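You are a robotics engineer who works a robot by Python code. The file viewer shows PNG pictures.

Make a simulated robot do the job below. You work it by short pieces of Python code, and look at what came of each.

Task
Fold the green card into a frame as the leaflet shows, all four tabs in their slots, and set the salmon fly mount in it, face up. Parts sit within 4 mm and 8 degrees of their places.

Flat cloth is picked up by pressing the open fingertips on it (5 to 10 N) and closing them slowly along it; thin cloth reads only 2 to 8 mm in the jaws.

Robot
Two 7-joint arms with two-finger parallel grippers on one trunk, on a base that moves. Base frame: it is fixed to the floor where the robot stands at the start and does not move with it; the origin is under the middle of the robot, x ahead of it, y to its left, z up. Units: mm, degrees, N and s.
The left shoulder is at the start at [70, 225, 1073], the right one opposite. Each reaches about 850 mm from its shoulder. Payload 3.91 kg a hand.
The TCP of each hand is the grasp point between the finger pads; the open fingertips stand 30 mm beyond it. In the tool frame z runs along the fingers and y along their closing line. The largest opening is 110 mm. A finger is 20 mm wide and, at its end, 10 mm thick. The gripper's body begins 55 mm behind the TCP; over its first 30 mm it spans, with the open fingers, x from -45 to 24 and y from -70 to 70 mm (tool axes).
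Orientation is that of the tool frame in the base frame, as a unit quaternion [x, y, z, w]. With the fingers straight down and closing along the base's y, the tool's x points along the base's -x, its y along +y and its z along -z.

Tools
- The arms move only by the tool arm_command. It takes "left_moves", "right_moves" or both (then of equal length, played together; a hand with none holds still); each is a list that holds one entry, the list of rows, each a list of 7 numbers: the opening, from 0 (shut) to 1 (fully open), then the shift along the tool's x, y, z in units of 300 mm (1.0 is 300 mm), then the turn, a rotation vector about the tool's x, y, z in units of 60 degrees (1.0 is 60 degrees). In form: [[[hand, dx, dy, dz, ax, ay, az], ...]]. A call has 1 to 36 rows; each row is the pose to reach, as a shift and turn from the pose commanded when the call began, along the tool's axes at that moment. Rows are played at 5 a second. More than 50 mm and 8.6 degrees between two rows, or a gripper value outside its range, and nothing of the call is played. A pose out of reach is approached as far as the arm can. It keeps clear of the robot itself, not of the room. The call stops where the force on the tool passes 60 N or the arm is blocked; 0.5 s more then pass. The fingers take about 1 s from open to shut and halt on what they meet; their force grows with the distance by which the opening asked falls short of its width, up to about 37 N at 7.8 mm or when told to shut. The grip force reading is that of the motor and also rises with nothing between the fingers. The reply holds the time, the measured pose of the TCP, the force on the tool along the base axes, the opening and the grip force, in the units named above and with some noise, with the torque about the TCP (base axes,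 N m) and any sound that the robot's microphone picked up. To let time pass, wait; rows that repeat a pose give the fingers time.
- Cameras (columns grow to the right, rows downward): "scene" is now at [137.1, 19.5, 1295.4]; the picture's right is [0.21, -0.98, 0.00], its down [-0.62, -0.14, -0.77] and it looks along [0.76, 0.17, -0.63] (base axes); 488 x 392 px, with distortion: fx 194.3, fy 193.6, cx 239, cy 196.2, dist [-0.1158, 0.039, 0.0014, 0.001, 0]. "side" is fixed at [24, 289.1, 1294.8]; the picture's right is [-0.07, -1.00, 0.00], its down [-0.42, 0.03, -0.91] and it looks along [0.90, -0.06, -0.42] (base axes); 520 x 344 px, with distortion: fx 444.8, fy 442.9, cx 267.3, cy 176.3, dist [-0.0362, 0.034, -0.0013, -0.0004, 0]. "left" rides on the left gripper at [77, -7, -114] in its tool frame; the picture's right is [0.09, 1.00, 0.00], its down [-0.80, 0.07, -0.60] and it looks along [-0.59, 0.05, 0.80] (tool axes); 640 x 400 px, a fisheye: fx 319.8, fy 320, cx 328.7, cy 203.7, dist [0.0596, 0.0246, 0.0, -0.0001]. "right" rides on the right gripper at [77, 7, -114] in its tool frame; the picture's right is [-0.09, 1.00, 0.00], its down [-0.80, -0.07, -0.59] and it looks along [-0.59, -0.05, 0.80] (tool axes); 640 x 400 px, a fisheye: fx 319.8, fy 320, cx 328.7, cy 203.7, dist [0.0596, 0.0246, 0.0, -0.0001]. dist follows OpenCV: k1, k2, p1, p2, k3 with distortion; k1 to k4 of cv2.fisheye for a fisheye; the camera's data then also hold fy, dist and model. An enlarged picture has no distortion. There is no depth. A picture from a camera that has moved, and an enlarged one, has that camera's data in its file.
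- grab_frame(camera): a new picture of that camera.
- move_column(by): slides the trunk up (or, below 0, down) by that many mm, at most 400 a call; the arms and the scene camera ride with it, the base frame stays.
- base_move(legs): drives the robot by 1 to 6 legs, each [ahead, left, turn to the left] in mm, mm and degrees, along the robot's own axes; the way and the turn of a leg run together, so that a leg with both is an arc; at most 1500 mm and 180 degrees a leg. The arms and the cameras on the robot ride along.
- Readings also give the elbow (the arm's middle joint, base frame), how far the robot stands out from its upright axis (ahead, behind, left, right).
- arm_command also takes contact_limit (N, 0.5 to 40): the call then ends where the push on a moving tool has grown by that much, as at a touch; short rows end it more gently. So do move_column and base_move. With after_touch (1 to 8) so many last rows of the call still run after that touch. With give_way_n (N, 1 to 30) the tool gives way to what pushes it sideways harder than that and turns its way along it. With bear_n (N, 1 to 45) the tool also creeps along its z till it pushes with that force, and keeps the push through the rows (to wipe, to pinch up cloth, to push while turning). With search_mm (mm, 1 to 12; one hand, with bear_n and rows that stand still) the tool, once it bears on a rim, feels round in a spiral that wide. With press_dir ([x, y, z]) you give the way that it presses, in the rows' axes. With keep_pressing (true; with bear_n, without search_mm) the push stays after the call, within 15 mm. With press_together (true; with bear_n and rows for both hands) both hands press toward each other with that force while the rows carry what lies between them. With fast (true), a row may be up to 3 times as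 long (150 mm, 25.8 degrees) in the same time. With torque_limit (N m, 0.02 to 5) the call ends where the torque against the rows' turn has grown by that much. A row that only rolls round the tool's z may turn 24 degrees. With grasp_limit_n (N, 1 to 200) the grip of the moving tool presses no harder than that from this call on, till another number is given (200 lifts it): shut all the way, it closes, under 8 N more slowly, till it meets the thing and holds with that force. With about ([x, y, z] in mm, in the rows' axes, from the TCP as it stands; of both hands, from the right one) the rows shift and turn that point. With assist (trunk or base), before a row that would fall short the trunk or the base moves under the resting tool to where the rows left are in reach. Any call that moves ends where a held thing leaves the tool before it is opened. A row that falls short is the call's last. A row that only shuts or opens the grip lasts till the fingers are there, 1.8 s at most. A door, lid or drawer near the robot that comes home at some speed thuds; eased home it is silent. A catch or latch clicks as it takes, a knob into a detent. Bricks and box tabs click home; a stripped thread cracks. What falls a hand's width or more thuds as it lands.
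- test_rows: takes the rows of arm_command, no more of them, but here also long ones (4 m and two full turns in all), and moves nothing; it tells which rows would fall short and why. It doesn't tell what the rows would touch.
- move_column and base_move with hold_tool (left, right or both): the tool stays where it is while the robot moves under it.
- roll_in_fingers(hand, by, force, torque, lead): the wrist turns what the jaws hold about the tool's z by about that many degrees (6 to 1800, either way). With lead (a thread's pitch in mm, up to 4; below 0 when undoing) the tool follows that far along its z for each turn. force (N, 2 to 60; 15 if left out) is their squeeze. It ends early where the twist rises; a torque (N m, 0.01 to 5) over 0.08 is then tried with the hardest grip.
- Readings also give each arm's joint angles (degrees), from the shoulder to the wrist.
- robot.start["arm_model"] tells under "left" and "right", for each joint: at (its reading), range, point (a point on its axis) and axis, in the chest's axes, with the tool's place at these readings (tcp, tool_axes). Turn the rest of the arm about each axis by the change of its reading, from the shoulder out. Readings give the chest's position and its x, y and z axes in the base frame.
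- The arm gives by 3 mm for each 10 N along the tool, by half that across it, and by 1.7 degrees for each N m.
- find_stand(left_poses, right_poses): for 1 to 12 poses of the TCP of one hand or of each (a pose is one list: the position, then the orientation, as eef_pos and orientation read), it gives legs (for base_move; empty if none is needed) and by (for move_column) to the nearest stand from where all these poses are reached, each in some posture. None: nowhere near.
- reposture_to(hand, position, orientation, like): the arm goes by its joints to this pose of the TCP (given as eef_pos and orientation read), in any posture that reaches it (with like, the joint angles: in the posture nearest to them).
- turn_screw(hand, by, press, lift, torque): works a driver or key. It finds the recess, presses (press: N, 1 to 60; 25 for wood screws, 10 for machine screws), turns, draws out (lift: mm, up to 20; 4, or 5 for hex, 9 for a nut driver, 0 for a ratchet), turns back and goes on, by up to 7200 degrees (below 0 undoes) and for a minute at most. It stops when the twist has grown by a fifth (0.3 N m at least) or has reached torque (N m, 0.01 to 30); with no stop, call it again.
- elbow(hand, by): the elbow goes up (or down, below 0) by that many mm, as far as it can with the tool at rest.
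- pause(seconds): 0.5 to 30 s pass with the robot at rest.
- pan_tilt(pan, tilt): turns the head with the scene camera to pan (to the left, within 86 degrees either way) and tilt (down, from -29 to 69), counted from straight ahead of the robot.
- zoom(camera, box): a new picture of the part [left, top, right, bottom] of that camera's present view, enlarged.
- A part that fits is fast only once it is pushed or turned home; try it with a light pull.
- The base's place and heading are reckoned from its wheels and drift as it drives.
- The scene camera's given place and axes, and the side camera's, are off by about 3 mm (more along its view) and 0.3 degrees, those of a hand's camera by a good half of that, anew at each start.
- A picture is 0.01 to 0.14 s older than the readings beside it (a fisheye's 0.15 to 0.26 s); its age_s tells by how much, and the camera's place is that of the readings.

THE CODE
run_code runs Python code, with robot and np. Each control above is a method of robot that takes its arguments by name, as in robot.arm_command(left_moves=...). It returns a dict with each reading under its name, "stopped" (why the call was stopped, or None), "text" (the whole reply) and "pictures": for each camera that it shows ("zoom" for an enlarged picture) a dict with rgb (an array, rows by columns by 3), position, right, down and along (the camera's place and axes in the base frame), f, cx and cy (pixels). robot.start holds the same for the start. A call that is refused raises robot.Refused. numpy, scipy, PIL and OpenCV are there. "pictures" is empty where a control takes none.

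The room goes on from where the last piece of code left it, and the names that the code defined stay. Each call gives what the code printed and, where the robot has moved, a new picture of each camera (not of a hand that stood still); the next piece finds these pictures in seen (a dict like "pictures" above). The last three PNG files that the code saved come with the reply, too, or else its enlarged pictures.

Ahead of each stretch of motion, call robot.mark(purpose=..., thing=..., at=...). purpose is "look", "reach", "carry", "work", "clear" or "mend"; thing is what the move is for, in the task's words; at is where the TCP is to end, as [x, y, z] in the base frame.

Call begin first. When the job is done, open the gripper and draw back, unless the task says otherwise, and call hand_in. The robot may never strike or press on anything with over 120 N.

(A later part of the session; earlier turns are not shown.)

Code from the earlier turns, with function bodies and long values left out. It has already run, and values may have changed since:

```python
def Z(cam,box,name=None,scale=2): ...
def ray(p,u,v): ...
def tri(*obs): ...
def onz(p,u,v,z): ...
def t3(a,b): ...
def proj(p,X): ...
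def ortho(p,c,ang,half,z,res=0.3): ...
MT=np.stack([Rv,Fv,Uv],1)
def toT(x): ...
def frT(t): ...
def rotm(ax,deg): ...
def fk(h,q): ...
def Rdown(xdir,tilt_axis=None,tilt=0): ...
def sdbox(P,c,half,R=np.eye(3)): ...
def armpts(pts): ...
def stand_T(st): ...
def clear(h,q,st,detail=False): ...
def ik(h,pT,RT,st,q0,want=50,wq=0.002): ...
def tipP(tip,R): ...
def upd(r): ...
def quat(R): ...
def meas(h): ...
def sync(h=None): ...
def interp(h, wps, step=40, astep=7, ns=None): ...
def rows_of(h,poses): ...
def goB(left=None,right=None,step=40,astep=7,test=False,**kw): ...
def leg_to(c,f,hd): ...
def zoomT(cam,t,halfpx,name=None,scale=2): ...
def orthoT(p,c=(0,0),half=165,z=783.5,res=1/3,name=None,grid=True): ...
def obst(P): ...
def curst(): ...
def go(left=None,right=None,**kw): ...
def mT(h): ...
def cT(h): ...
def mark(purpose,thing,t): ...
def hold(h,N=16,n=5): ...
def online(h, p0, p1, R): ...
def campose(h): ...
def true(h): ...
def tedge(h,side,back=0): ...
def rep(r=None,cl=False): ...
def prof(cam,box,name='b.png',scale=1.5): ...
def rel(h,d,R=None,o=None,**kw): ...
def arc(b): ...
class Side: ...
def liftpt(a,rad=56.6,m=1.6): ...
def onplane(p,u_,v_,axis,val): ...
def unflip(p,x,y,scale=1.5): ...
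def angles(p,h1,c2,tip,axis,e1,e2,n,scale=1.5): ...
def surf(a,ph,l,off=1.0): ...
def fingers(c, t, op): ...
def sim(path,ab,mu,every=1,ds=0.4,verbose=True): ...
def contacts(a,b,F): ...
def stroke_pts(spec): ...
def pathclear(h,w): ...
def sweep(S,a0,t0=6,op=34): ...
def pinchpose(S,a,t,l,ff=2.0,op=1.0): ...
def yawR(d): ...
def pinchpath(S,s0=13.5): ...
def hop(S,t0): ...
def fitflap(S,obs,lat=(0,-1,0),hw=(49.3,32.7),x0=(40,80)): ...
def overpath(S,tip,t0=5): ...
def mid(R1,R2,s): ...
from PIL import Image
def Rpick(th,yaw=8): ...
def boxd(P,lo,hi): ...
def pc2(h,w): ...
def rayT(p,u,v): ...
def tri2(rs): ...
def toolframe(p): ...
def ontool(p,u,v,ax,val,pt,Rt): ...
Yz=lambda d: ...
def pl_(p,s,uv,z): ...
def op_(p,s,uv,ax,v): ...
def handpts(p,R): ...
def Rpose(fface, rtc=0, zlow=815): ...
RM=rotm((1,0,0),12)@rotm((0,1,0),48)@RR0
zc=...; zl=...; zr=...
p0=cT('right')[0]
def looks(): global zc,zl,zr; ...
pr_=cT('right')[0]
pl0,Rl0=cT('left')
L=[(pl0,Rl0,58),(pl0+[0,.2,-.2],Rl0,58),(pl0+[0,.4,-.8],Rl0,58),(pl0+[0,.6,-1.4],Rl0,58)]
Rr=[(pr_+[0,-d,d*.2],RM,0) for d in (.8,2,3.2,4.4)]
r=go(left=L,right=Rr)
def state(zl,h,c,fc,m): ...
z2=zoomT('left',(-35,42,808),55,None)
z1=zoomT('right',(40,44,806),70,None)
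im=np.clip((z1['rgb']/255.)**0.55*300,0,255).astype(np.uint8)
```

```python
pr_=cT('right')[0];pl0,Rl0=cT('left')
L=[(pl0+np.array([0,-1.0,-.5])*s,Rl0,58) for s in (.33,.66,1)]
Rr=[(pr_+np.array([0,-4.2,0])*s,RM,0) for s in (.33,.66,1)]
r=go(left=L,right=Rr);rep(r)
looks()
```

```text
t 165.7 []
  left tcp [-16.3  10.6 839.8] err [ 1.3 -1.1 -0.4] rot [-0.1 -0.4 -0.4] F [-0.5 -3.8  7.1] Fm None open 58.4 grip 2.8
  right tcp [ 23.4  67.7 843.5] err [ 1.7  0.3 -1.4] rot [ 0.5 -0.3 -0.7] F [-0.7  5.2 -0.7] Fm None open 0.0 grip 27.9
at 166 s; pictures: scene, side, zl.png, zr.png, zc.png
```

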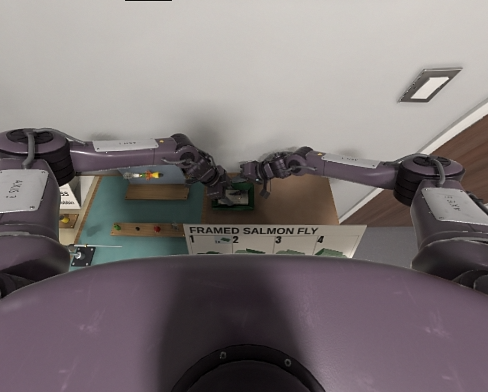

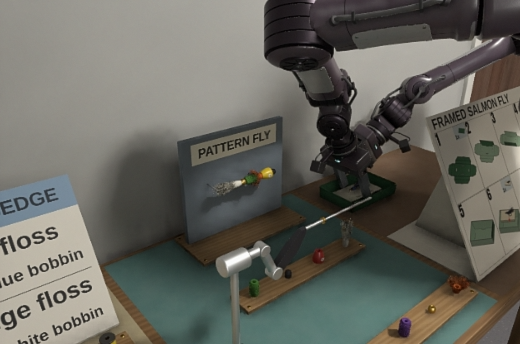

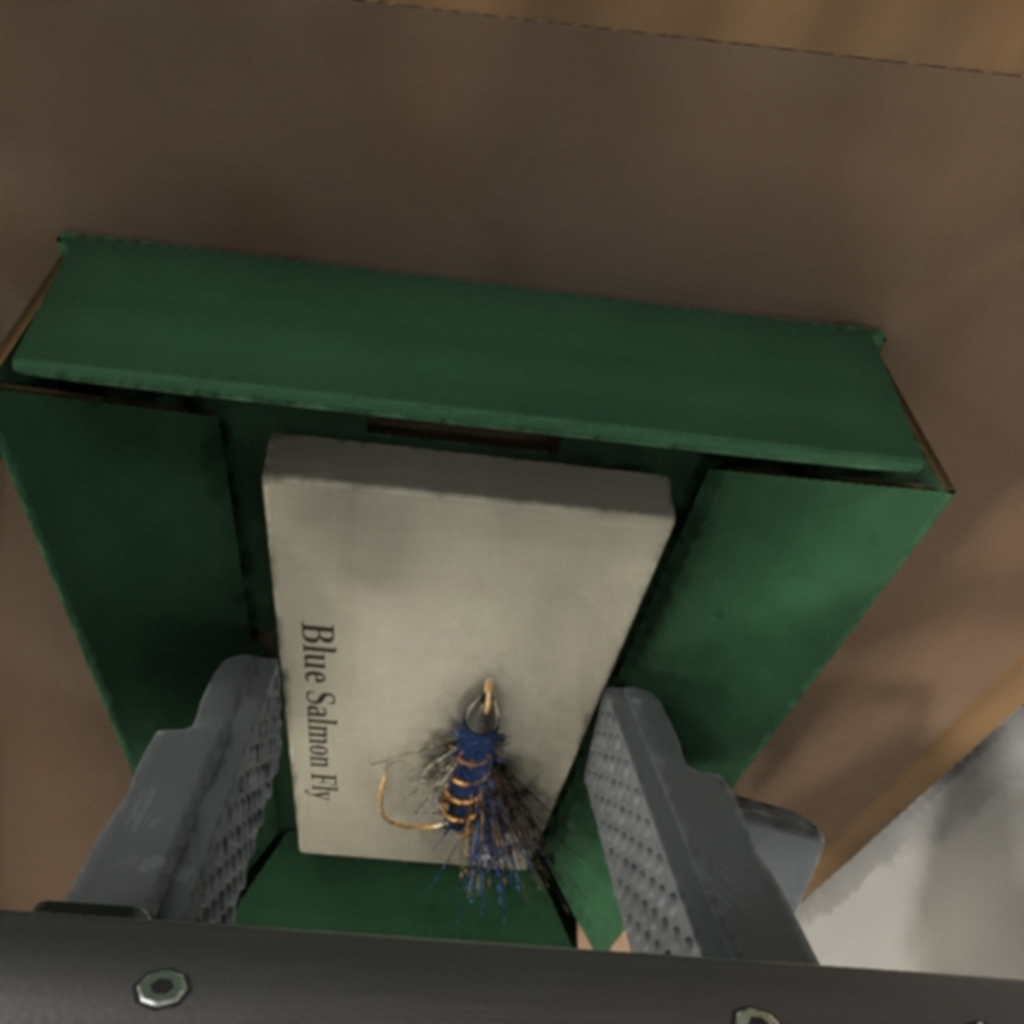

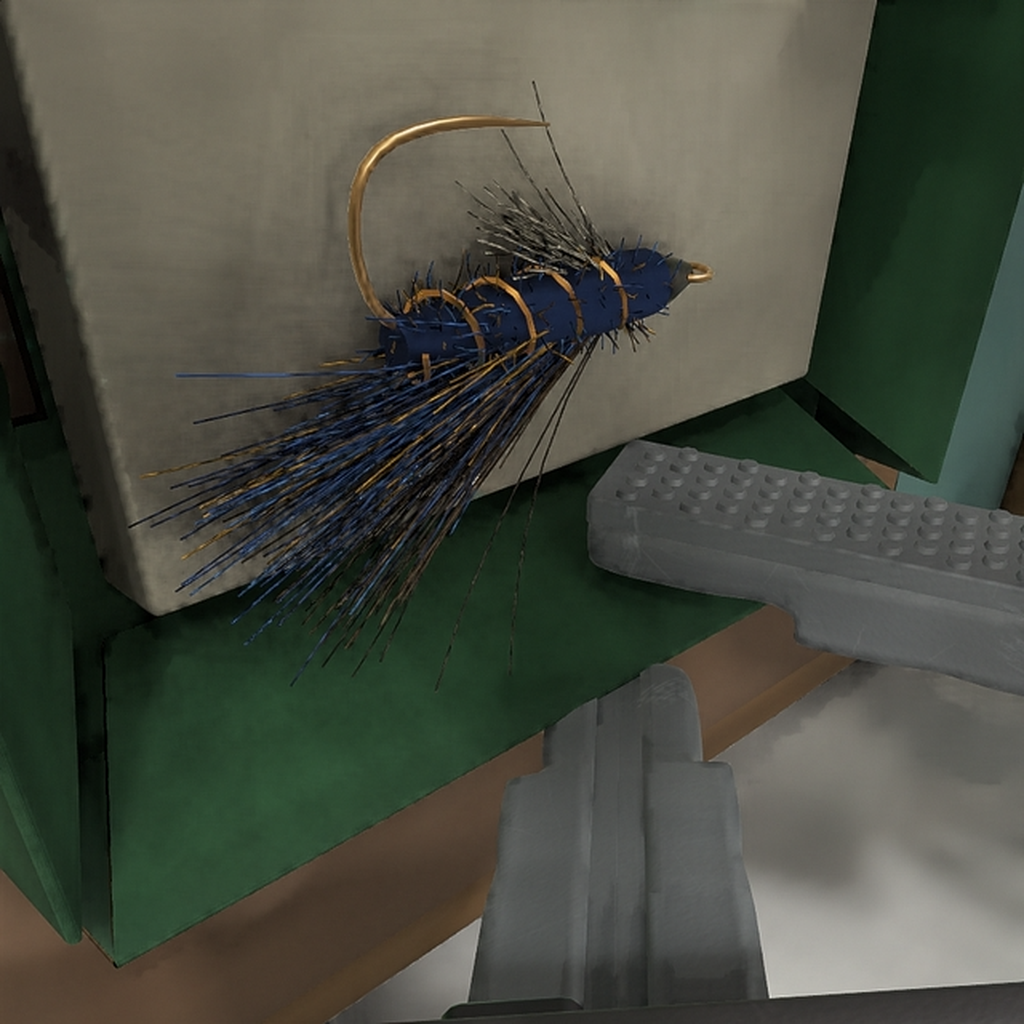

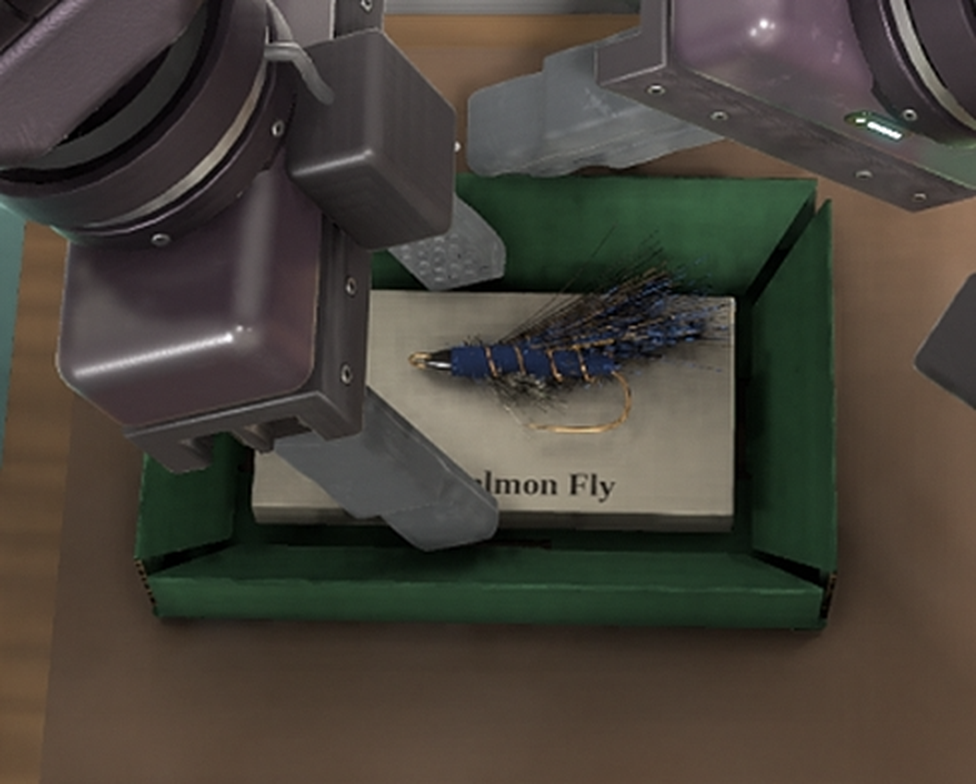

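```python
pr_=cT('right')[0]
r=go(right=[(pr_+np.array([0,-3.2,-.4]),RM,0)],step=1.2);rep(r)
looks()
```

```text
t 166.6 ['heard: click']
  left tcp [-16.1  10.4 839.7] err [ 1.4 -1.4 -0.5] rot [-0.2 -0.3 -0.4] F [-0.2 -5.3  7.4] Fm None open 58.5 grip 2.3
  right tcp [ 23.3  67.5 844. ] err [ 1.7  3.3 -0.5] rot [ 0.6 -0.2 -0.7] F [-0.1  8.7  0. ] Fm None open 0.0 grip 28.2
at 167 s; pictures: scene, side, zl.png, zr.png, zc.png
```

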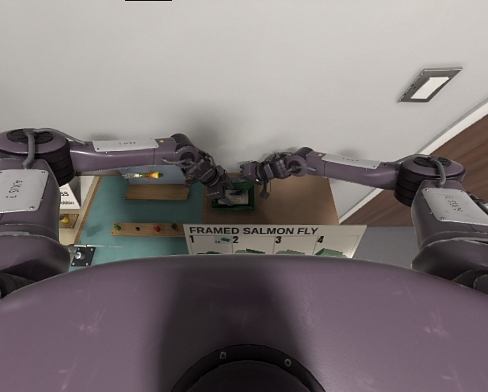

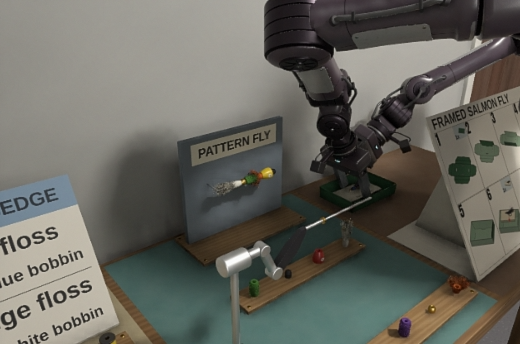

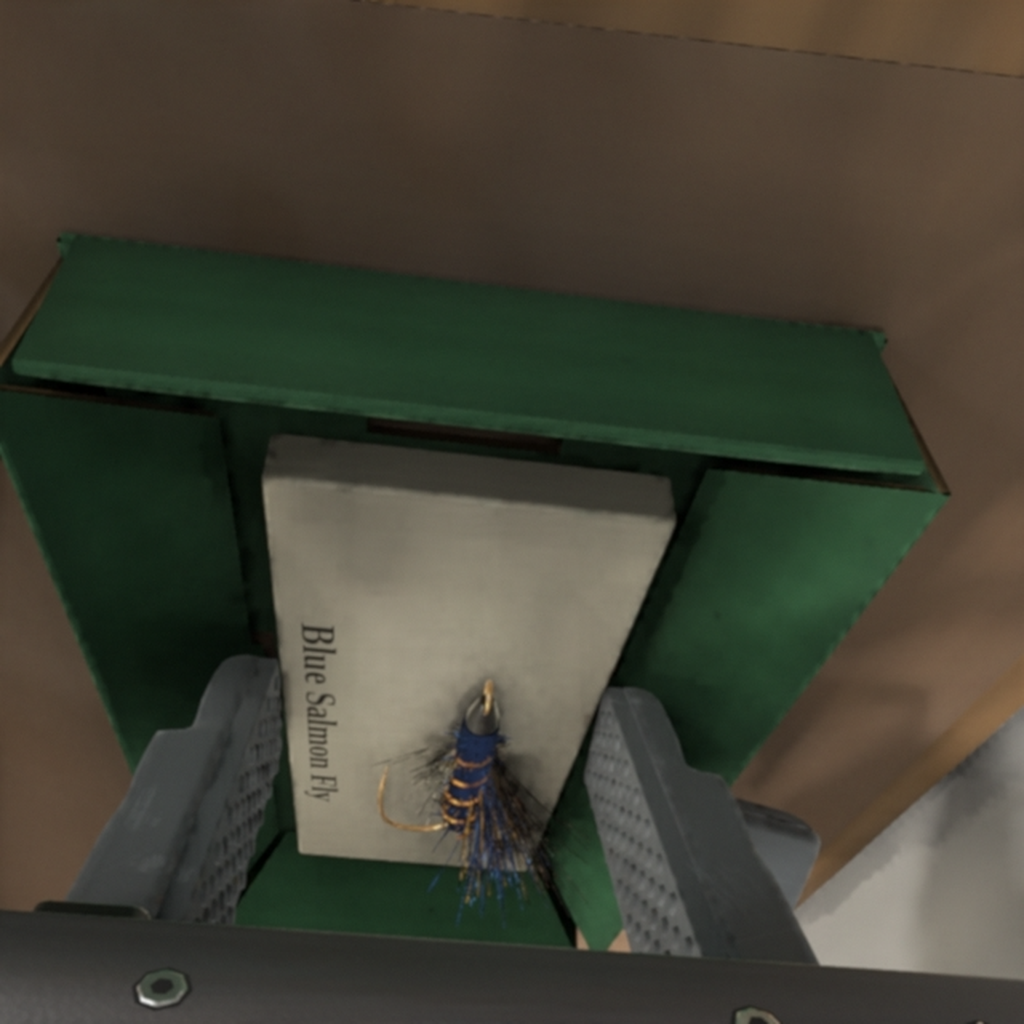

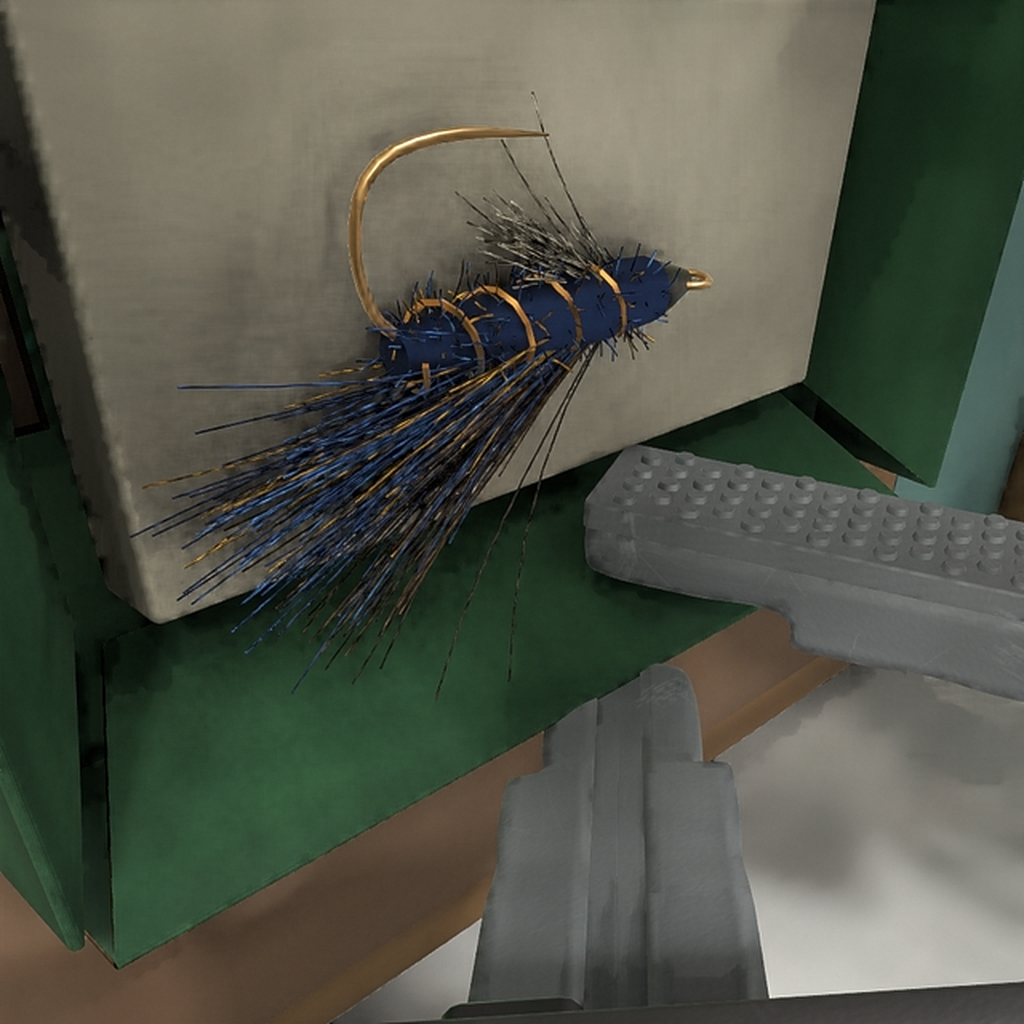

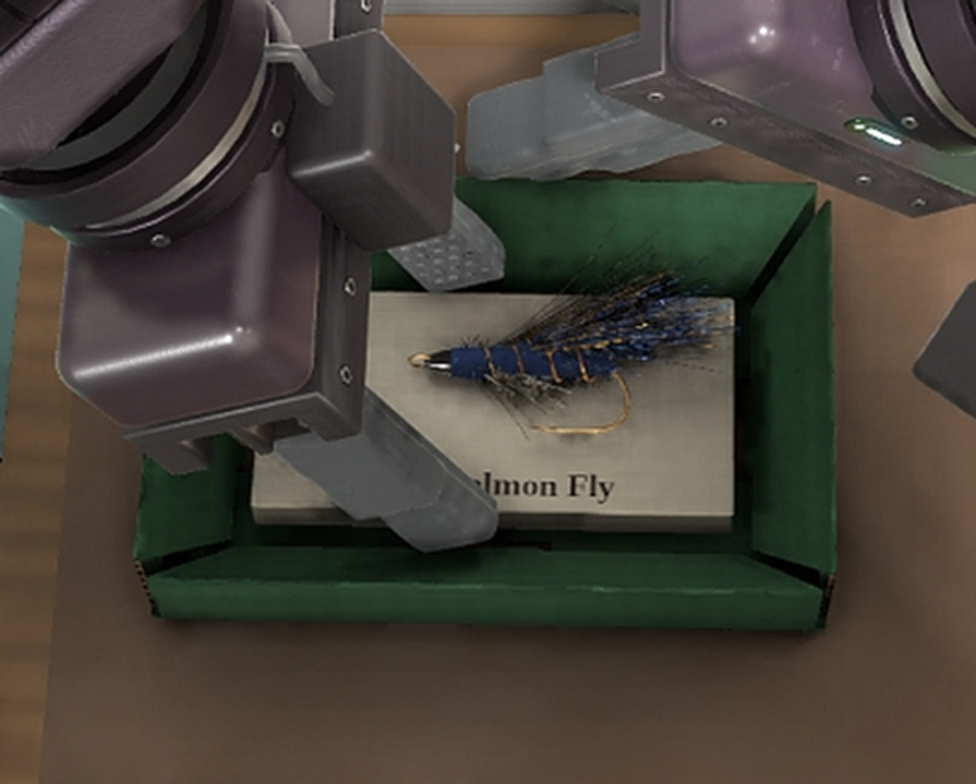

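```python
def st2(tcp,hn,hf,fn_,ff_,cn=None,cf=None):
    p=dict(zl);p['position']=np.array(zl['position'])+MT@(np.array(tcp)-[-16.1,10.4,839.7])
    A=pl_(p,1.6,hn,803.4);B=pl_(p,1.6,hf,803.4);e=(B-A);W=np.linalg.norm(e);e/=W;Rf=np.array([[e[1],e[0],0],[-e[0],e[1],0],[0,0,1]])
    f=lambda uv,O,x:None if uv is None else ontool(p,uv[0]/1.6,uv[1]/1.6,0,x,O,Rf)[1:]
    print('W %.1f'%W,'near flap',f(fn_,A,18.5),'fold',f(cn,A,1.5),'| far flap',f(ff_,B,18.5),'fold',f(cf,B,1.5))
st2((-18.5,9.8,863.8),(125,167),(866,249),(262,333),(700,377),(68,289),(914,378))
st2((-17.3,13.8,842.3),(66,253),(877,338),(222,419),(697,466),(-2,399),(930,489))
st2((-15.3,12,842.9),(61,241),(877,325),(218,413),(717,474),None,(992,469))
st2((-16.1,10.4,839.7),(57,241),(887,337),(222,417),(707,470),None,(950,493))
z2=zoomT('left',(-55,-28,812),80,None)
im=np.clip((z2['rgb']/255.)**0.6*300,0,255).astype(np.uint8);Image.fromarray(im).resize((1100,1100),Image.LANCZOS).save('z2.png')
```

```text
W 102.2 near flap [16.8  3.2] fold [-1.5 26.6] | far flap [-17.3   3. ] fold [ 1.4 26.9]
W 101.8 near flap [16.6  2.5] fold [-1.3 26.4] | far flap [-17.1   2.9] fold [ 1.3 26.5]
W 101.6 near flap [16.7  3.4] fold None | far flap [-14.4   6.4] fold [ 9.2 24.3]
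W 101.2 near flap [17.3  2.9] fold None | far flap [-16.3   3.4] fold [ 2.2 26.5]
at 167 s; pictures: z2.png
```

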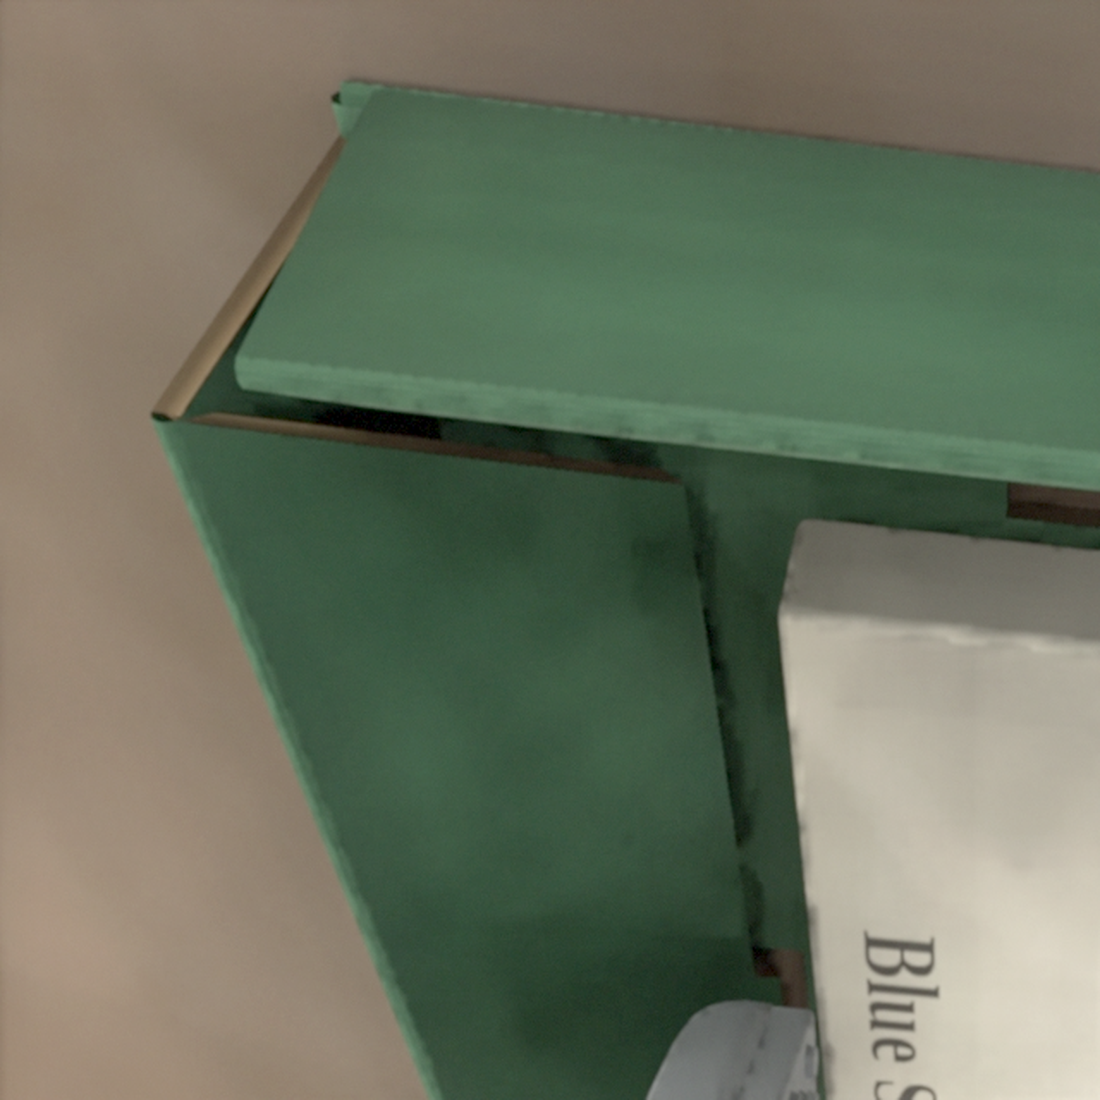

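```python
pr_=cT('right')[0];pl0,Rl0=cT('left')
mark('clear','green card frame with the salmon fly mount',pl0+[0,-2.5,6.5])
L=[(pl0+d,Rl0,o) for d,o in (([0,-.7,1.6],58),([0,-1.7,3.8],58),([0,-2.4,5.8],61.8),([0,-2.4,6.5],61.8))]
Rr=[(pr_+[0,d,0],RM,0) for d in (1.2,3.2,5,7)]
r=go(left=L,right=Rr);rep(r)
looks()
```

```text
t 168.0 []
  left tcp [-16.8   8.6 844.9] err [ 0.8 -0.8 -1.8] rot [-0.2 -0.3 -0.3] F [ 0.2 -0.6  0. ] Fm None open 61.8 grip 0.1
  right tcp [ 22.3  70.9 844.5] err [ 0.7 -0.3  0. ] rot [ 0.  -0.2  0.3] F [-0.5  0.3  0.2] Fm None open 0.0 grip 28.3
at 168 s; pictures: scene, left, side, zl.png, zr.png, zc.png
```

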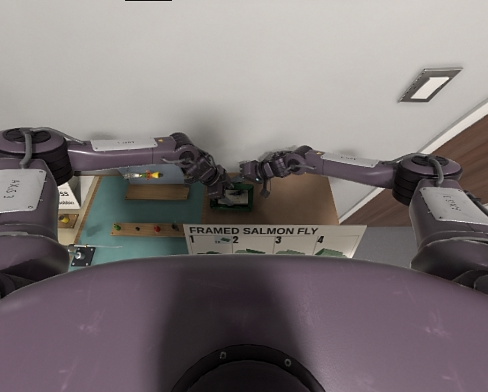

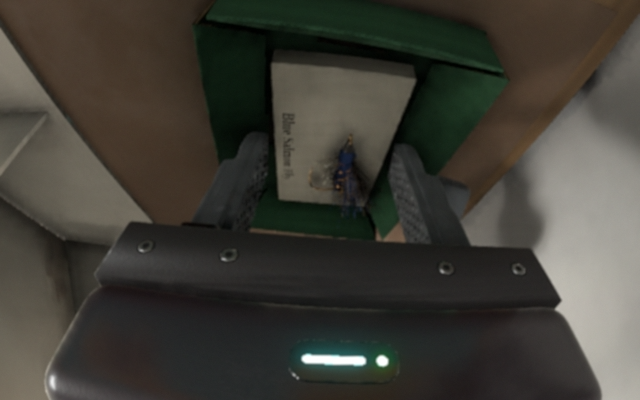

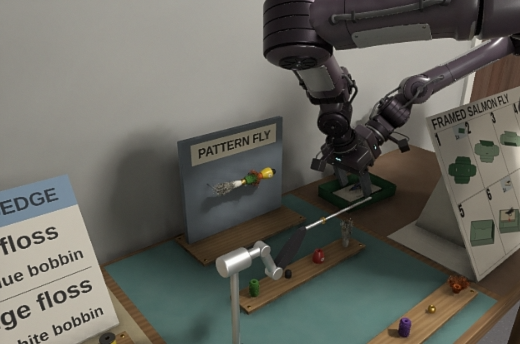

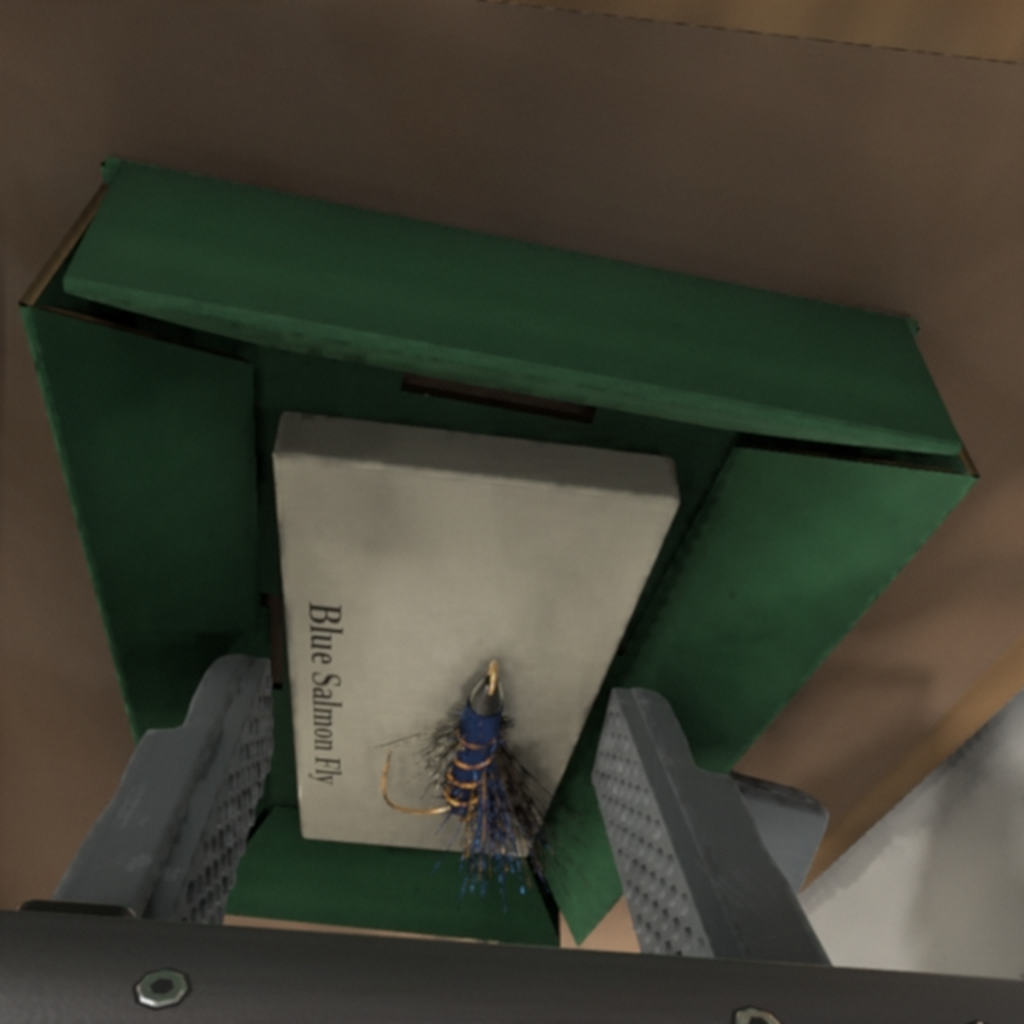

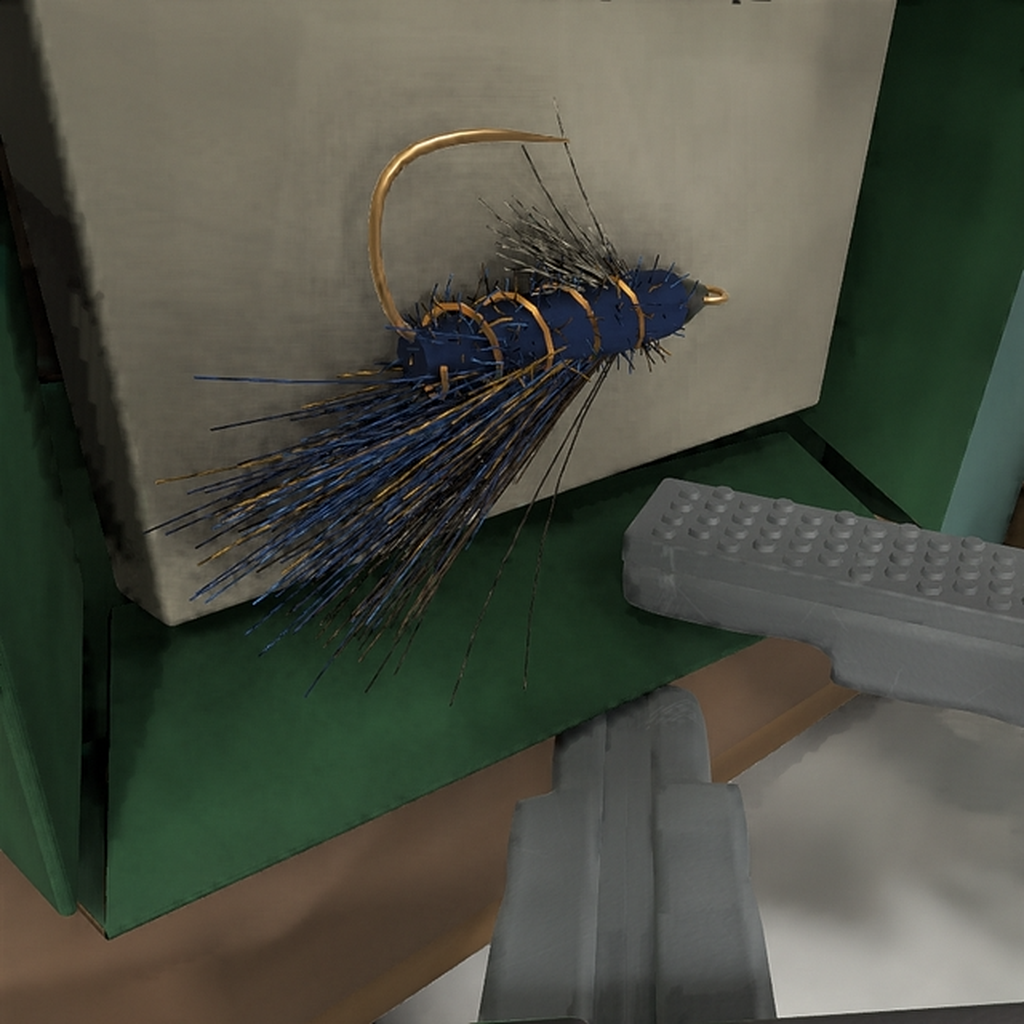

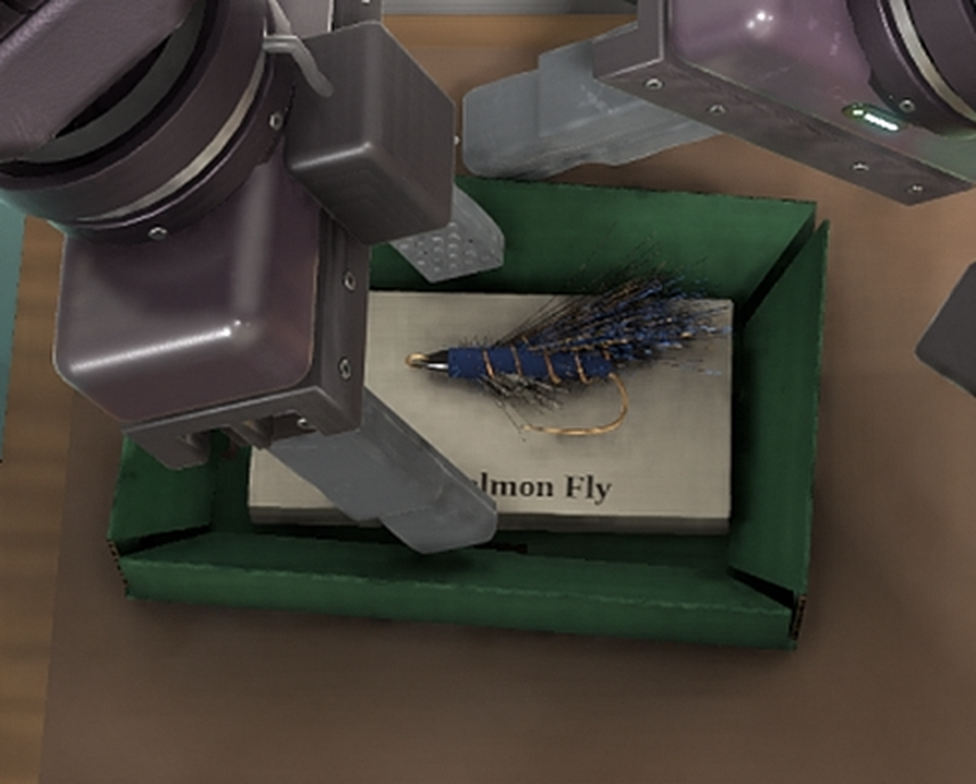

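```python
def relpose(p,s,fold,mnt,zf=826.3,zm=810.4):
    w=[pl_(p,s,uv,zf) for uv in fold];a=[pl_(p,s,uv,zm) for uv in mnt]
    cF=(w[0]+w[2])/2;cM=(a[0]+a[2])/2;yF=np.degrees(np.arctan2(*(w[1]-w[0])[[1,0]]));yM=np.degrees(np.arctan2(*(a[1]-a[0])[[1,0]]))
    print('frame',cF,yF.round(1),np.linalg.norm(w[1]-w[0]).round(1),np.linalg.norm(w[2]-w[1]).round(1),'mount',cM,yM.round(1),np.linalg.norm(a[1]-a[0]).round(1),np.linalg.norm(a[2]-a[1]).round(1),'rel',(cM-cF)@rotm((0,0,1),yF))
relpose(zc,2,[(122,557),(793,609),(815,203)],[(249,505),(729,517),(732,300)])
A=pl_(zl,1.6,(104,162),803.4);B=pl_(zl,1.6,(919,323),803.4);e=(B-A)/np.linalg.norm(B-A);Rf=np.array([[e[1],e[0],0],[-e[0],e[1],0],[0,0,1]]);print(np.linalg.norm(B-A),np.degrees(np.arctan2(-e[0],e[1])))
S0=(pl_(zl,1.6,(401,391),804.4)+pl_(zl,1.6,(592,422),804.4))/2;print('slot',(S0-(A+B)/2)@Rf)
cF=S0+Rf[:,0]*58;print('frame centre',cF)
for uv,z in (((282,412),804.4),((673,458),804.4),((273,454),813.4),((680,503),813.4),((303,837),813.4),((529,857),813.4)): print((pl_(zl,1.6,uv,z)-cF)@Rf)
print(true('left')[0],cT('left')[0])
```

```text
frame [  7.5   9.5 826.3] -4.7 151.1 106.2 mount [ 10.8  11.  810.4] -1.4 111.6 57.9 rel [  3.1   1.8 -15.9]
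101.49987942006625 -4.512881864728951
slot [20.3 -0.1  1. ]
frame centre [ -3.2   8.2 804.4]
[-51.6 -30.4   0. ]
[-54.8  27.5   0. ]
[-51.4 -30.5   9. ]
[-54.1  27.9   9. ]
[ 58.9 -24.1   9. ]
[56.5 34.3  9. ]
[-16.8   8.6 844.9] [-17.6   9.4 846.7]
at 168 s; pictures: none, as the robot has not moved
```

```python
pl0,Rl0=cT('left')
mark('mend','salmon fly mount',pl0+[-3,-1,-4])
r=go(left=[(pl0+[0,1.3,0],Rl0,46)])
r=go(left=[(pl0+[0,1.3,-5.5],Rl0,46)],step=.9,contact_limit=2.0);rep(r)
looks()
```

```text
t 170.7 ["stopped in row 5 (left hand): the force on the tool changed by as much as was asked; the commanded pose now lies on the row's line, as far along as the tool got"]
  left tcp [-17.2  10.8 842.7] err [0.8 0.4 0.1] rot [-0.2 -0.1 -0.1] F [ 0.2 -0.   0.3] Fm None open 45.7 grip 0.0
  right tcp [ 22.4  71.1 844.3] err [ 0.8 -0.1 -0.2] rot [ 0.  -0.2  0.2] F [-1.   1.1 -0.2] Fm None open 0.0 grip 28.5
at 171 s; pictures: scene, left, side, zl.png, zr.png, zc.png
```

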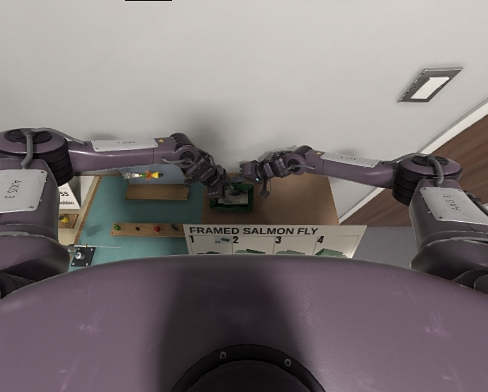

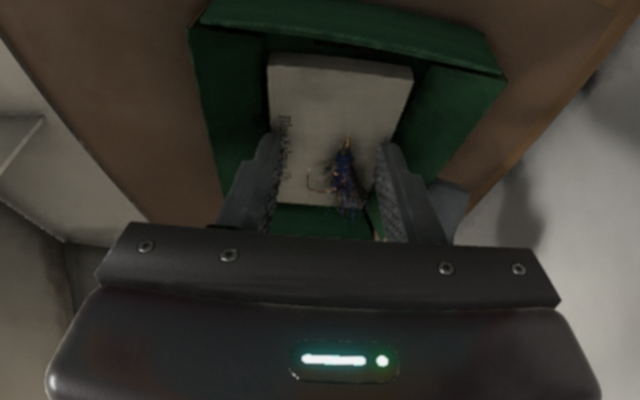

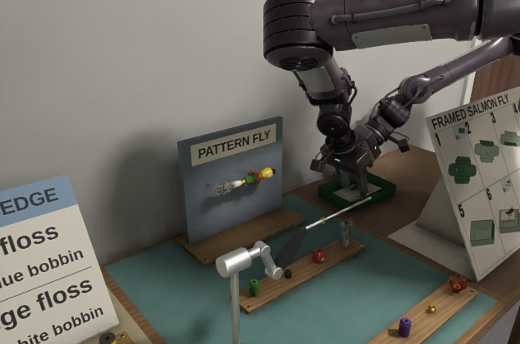

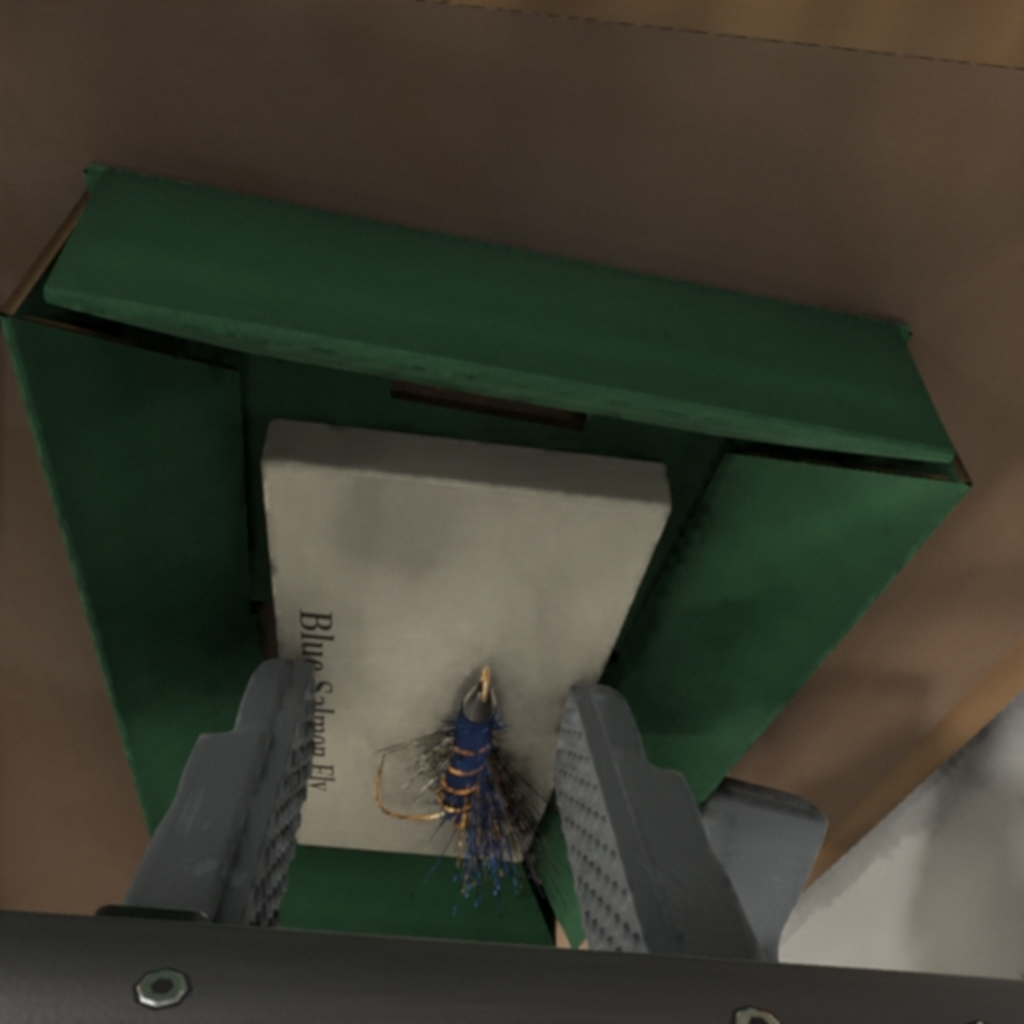

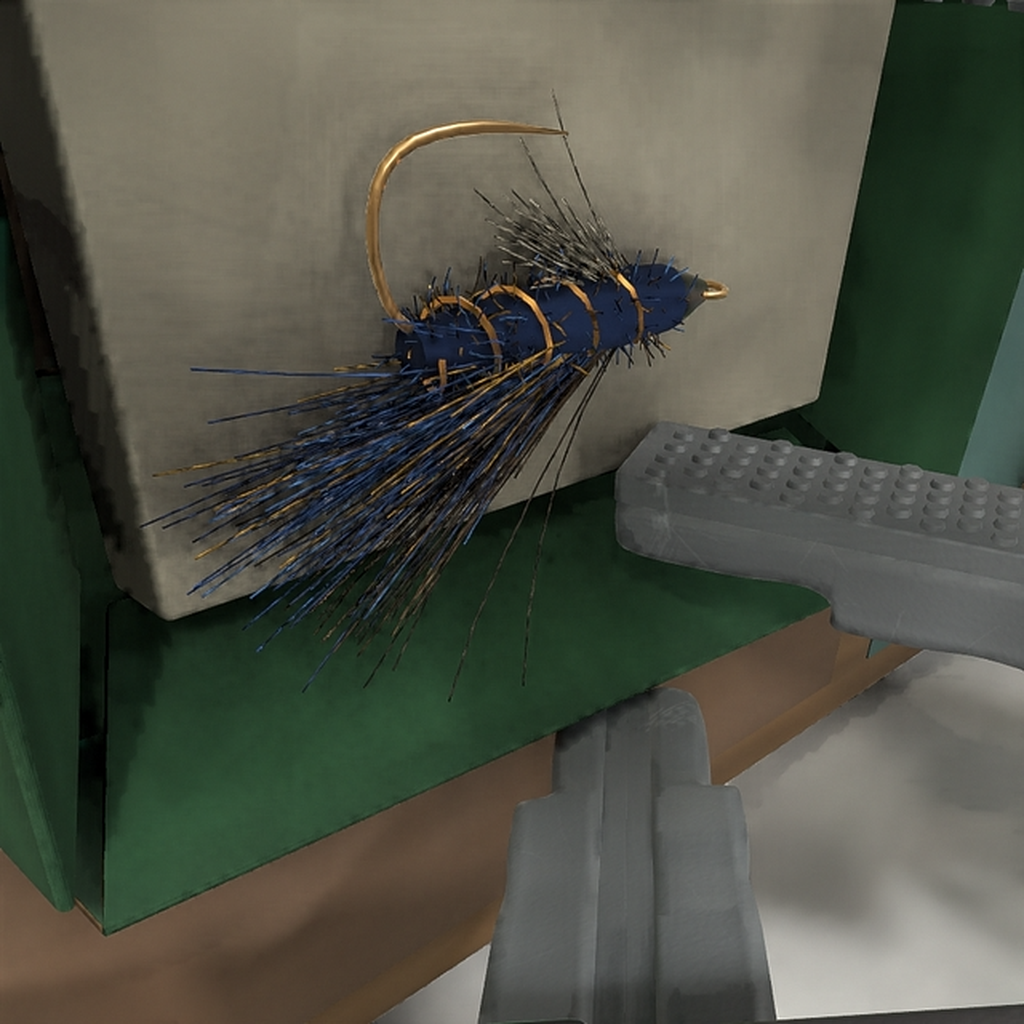

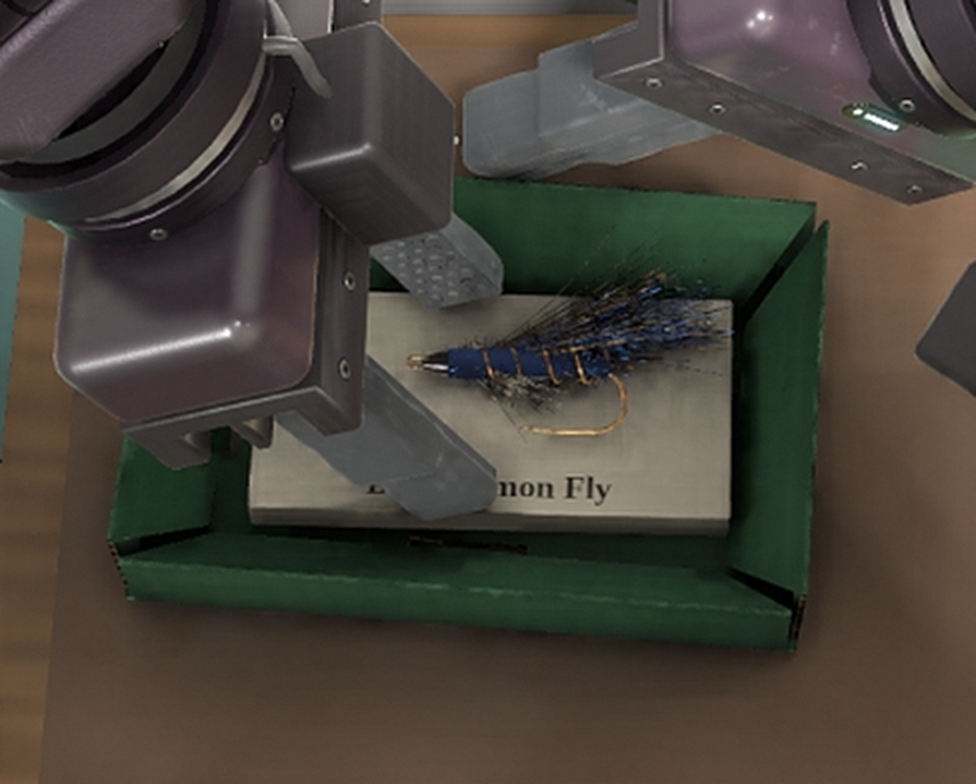

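```python
pl0,Rl0=cT('left')
L=[(pl0+[0,0,-1.2],Rl0,46)]+[(pl0+[-3.4*s,-.6*s,-1.2],rotm((0,0,1),-3.3*s)@Rl0,46) for s in (.25,.5,.75,1)]
r=go(left=L);rep(r)
looks()
```

```text
t 172.1 []
  left tcp [-20.1   8.3 842.1] err [ 1.3 -1.5  0.7] rot [-0.3  0.1  0. ] F [0.2 0.2 2.6] Fm None open 45.7 grip 0.0
  right tcp [ 22.6  71.1 844.4] err [ 1.  -0.1 -0. ] rot [ 0.1 -0.2  0.2] F [ 0.9 -0.4  0. ] Fm None open 0.0 grip 28.6
at 172 s; pictures: scene, left, side, zl.png, zr.png, zc.png
```

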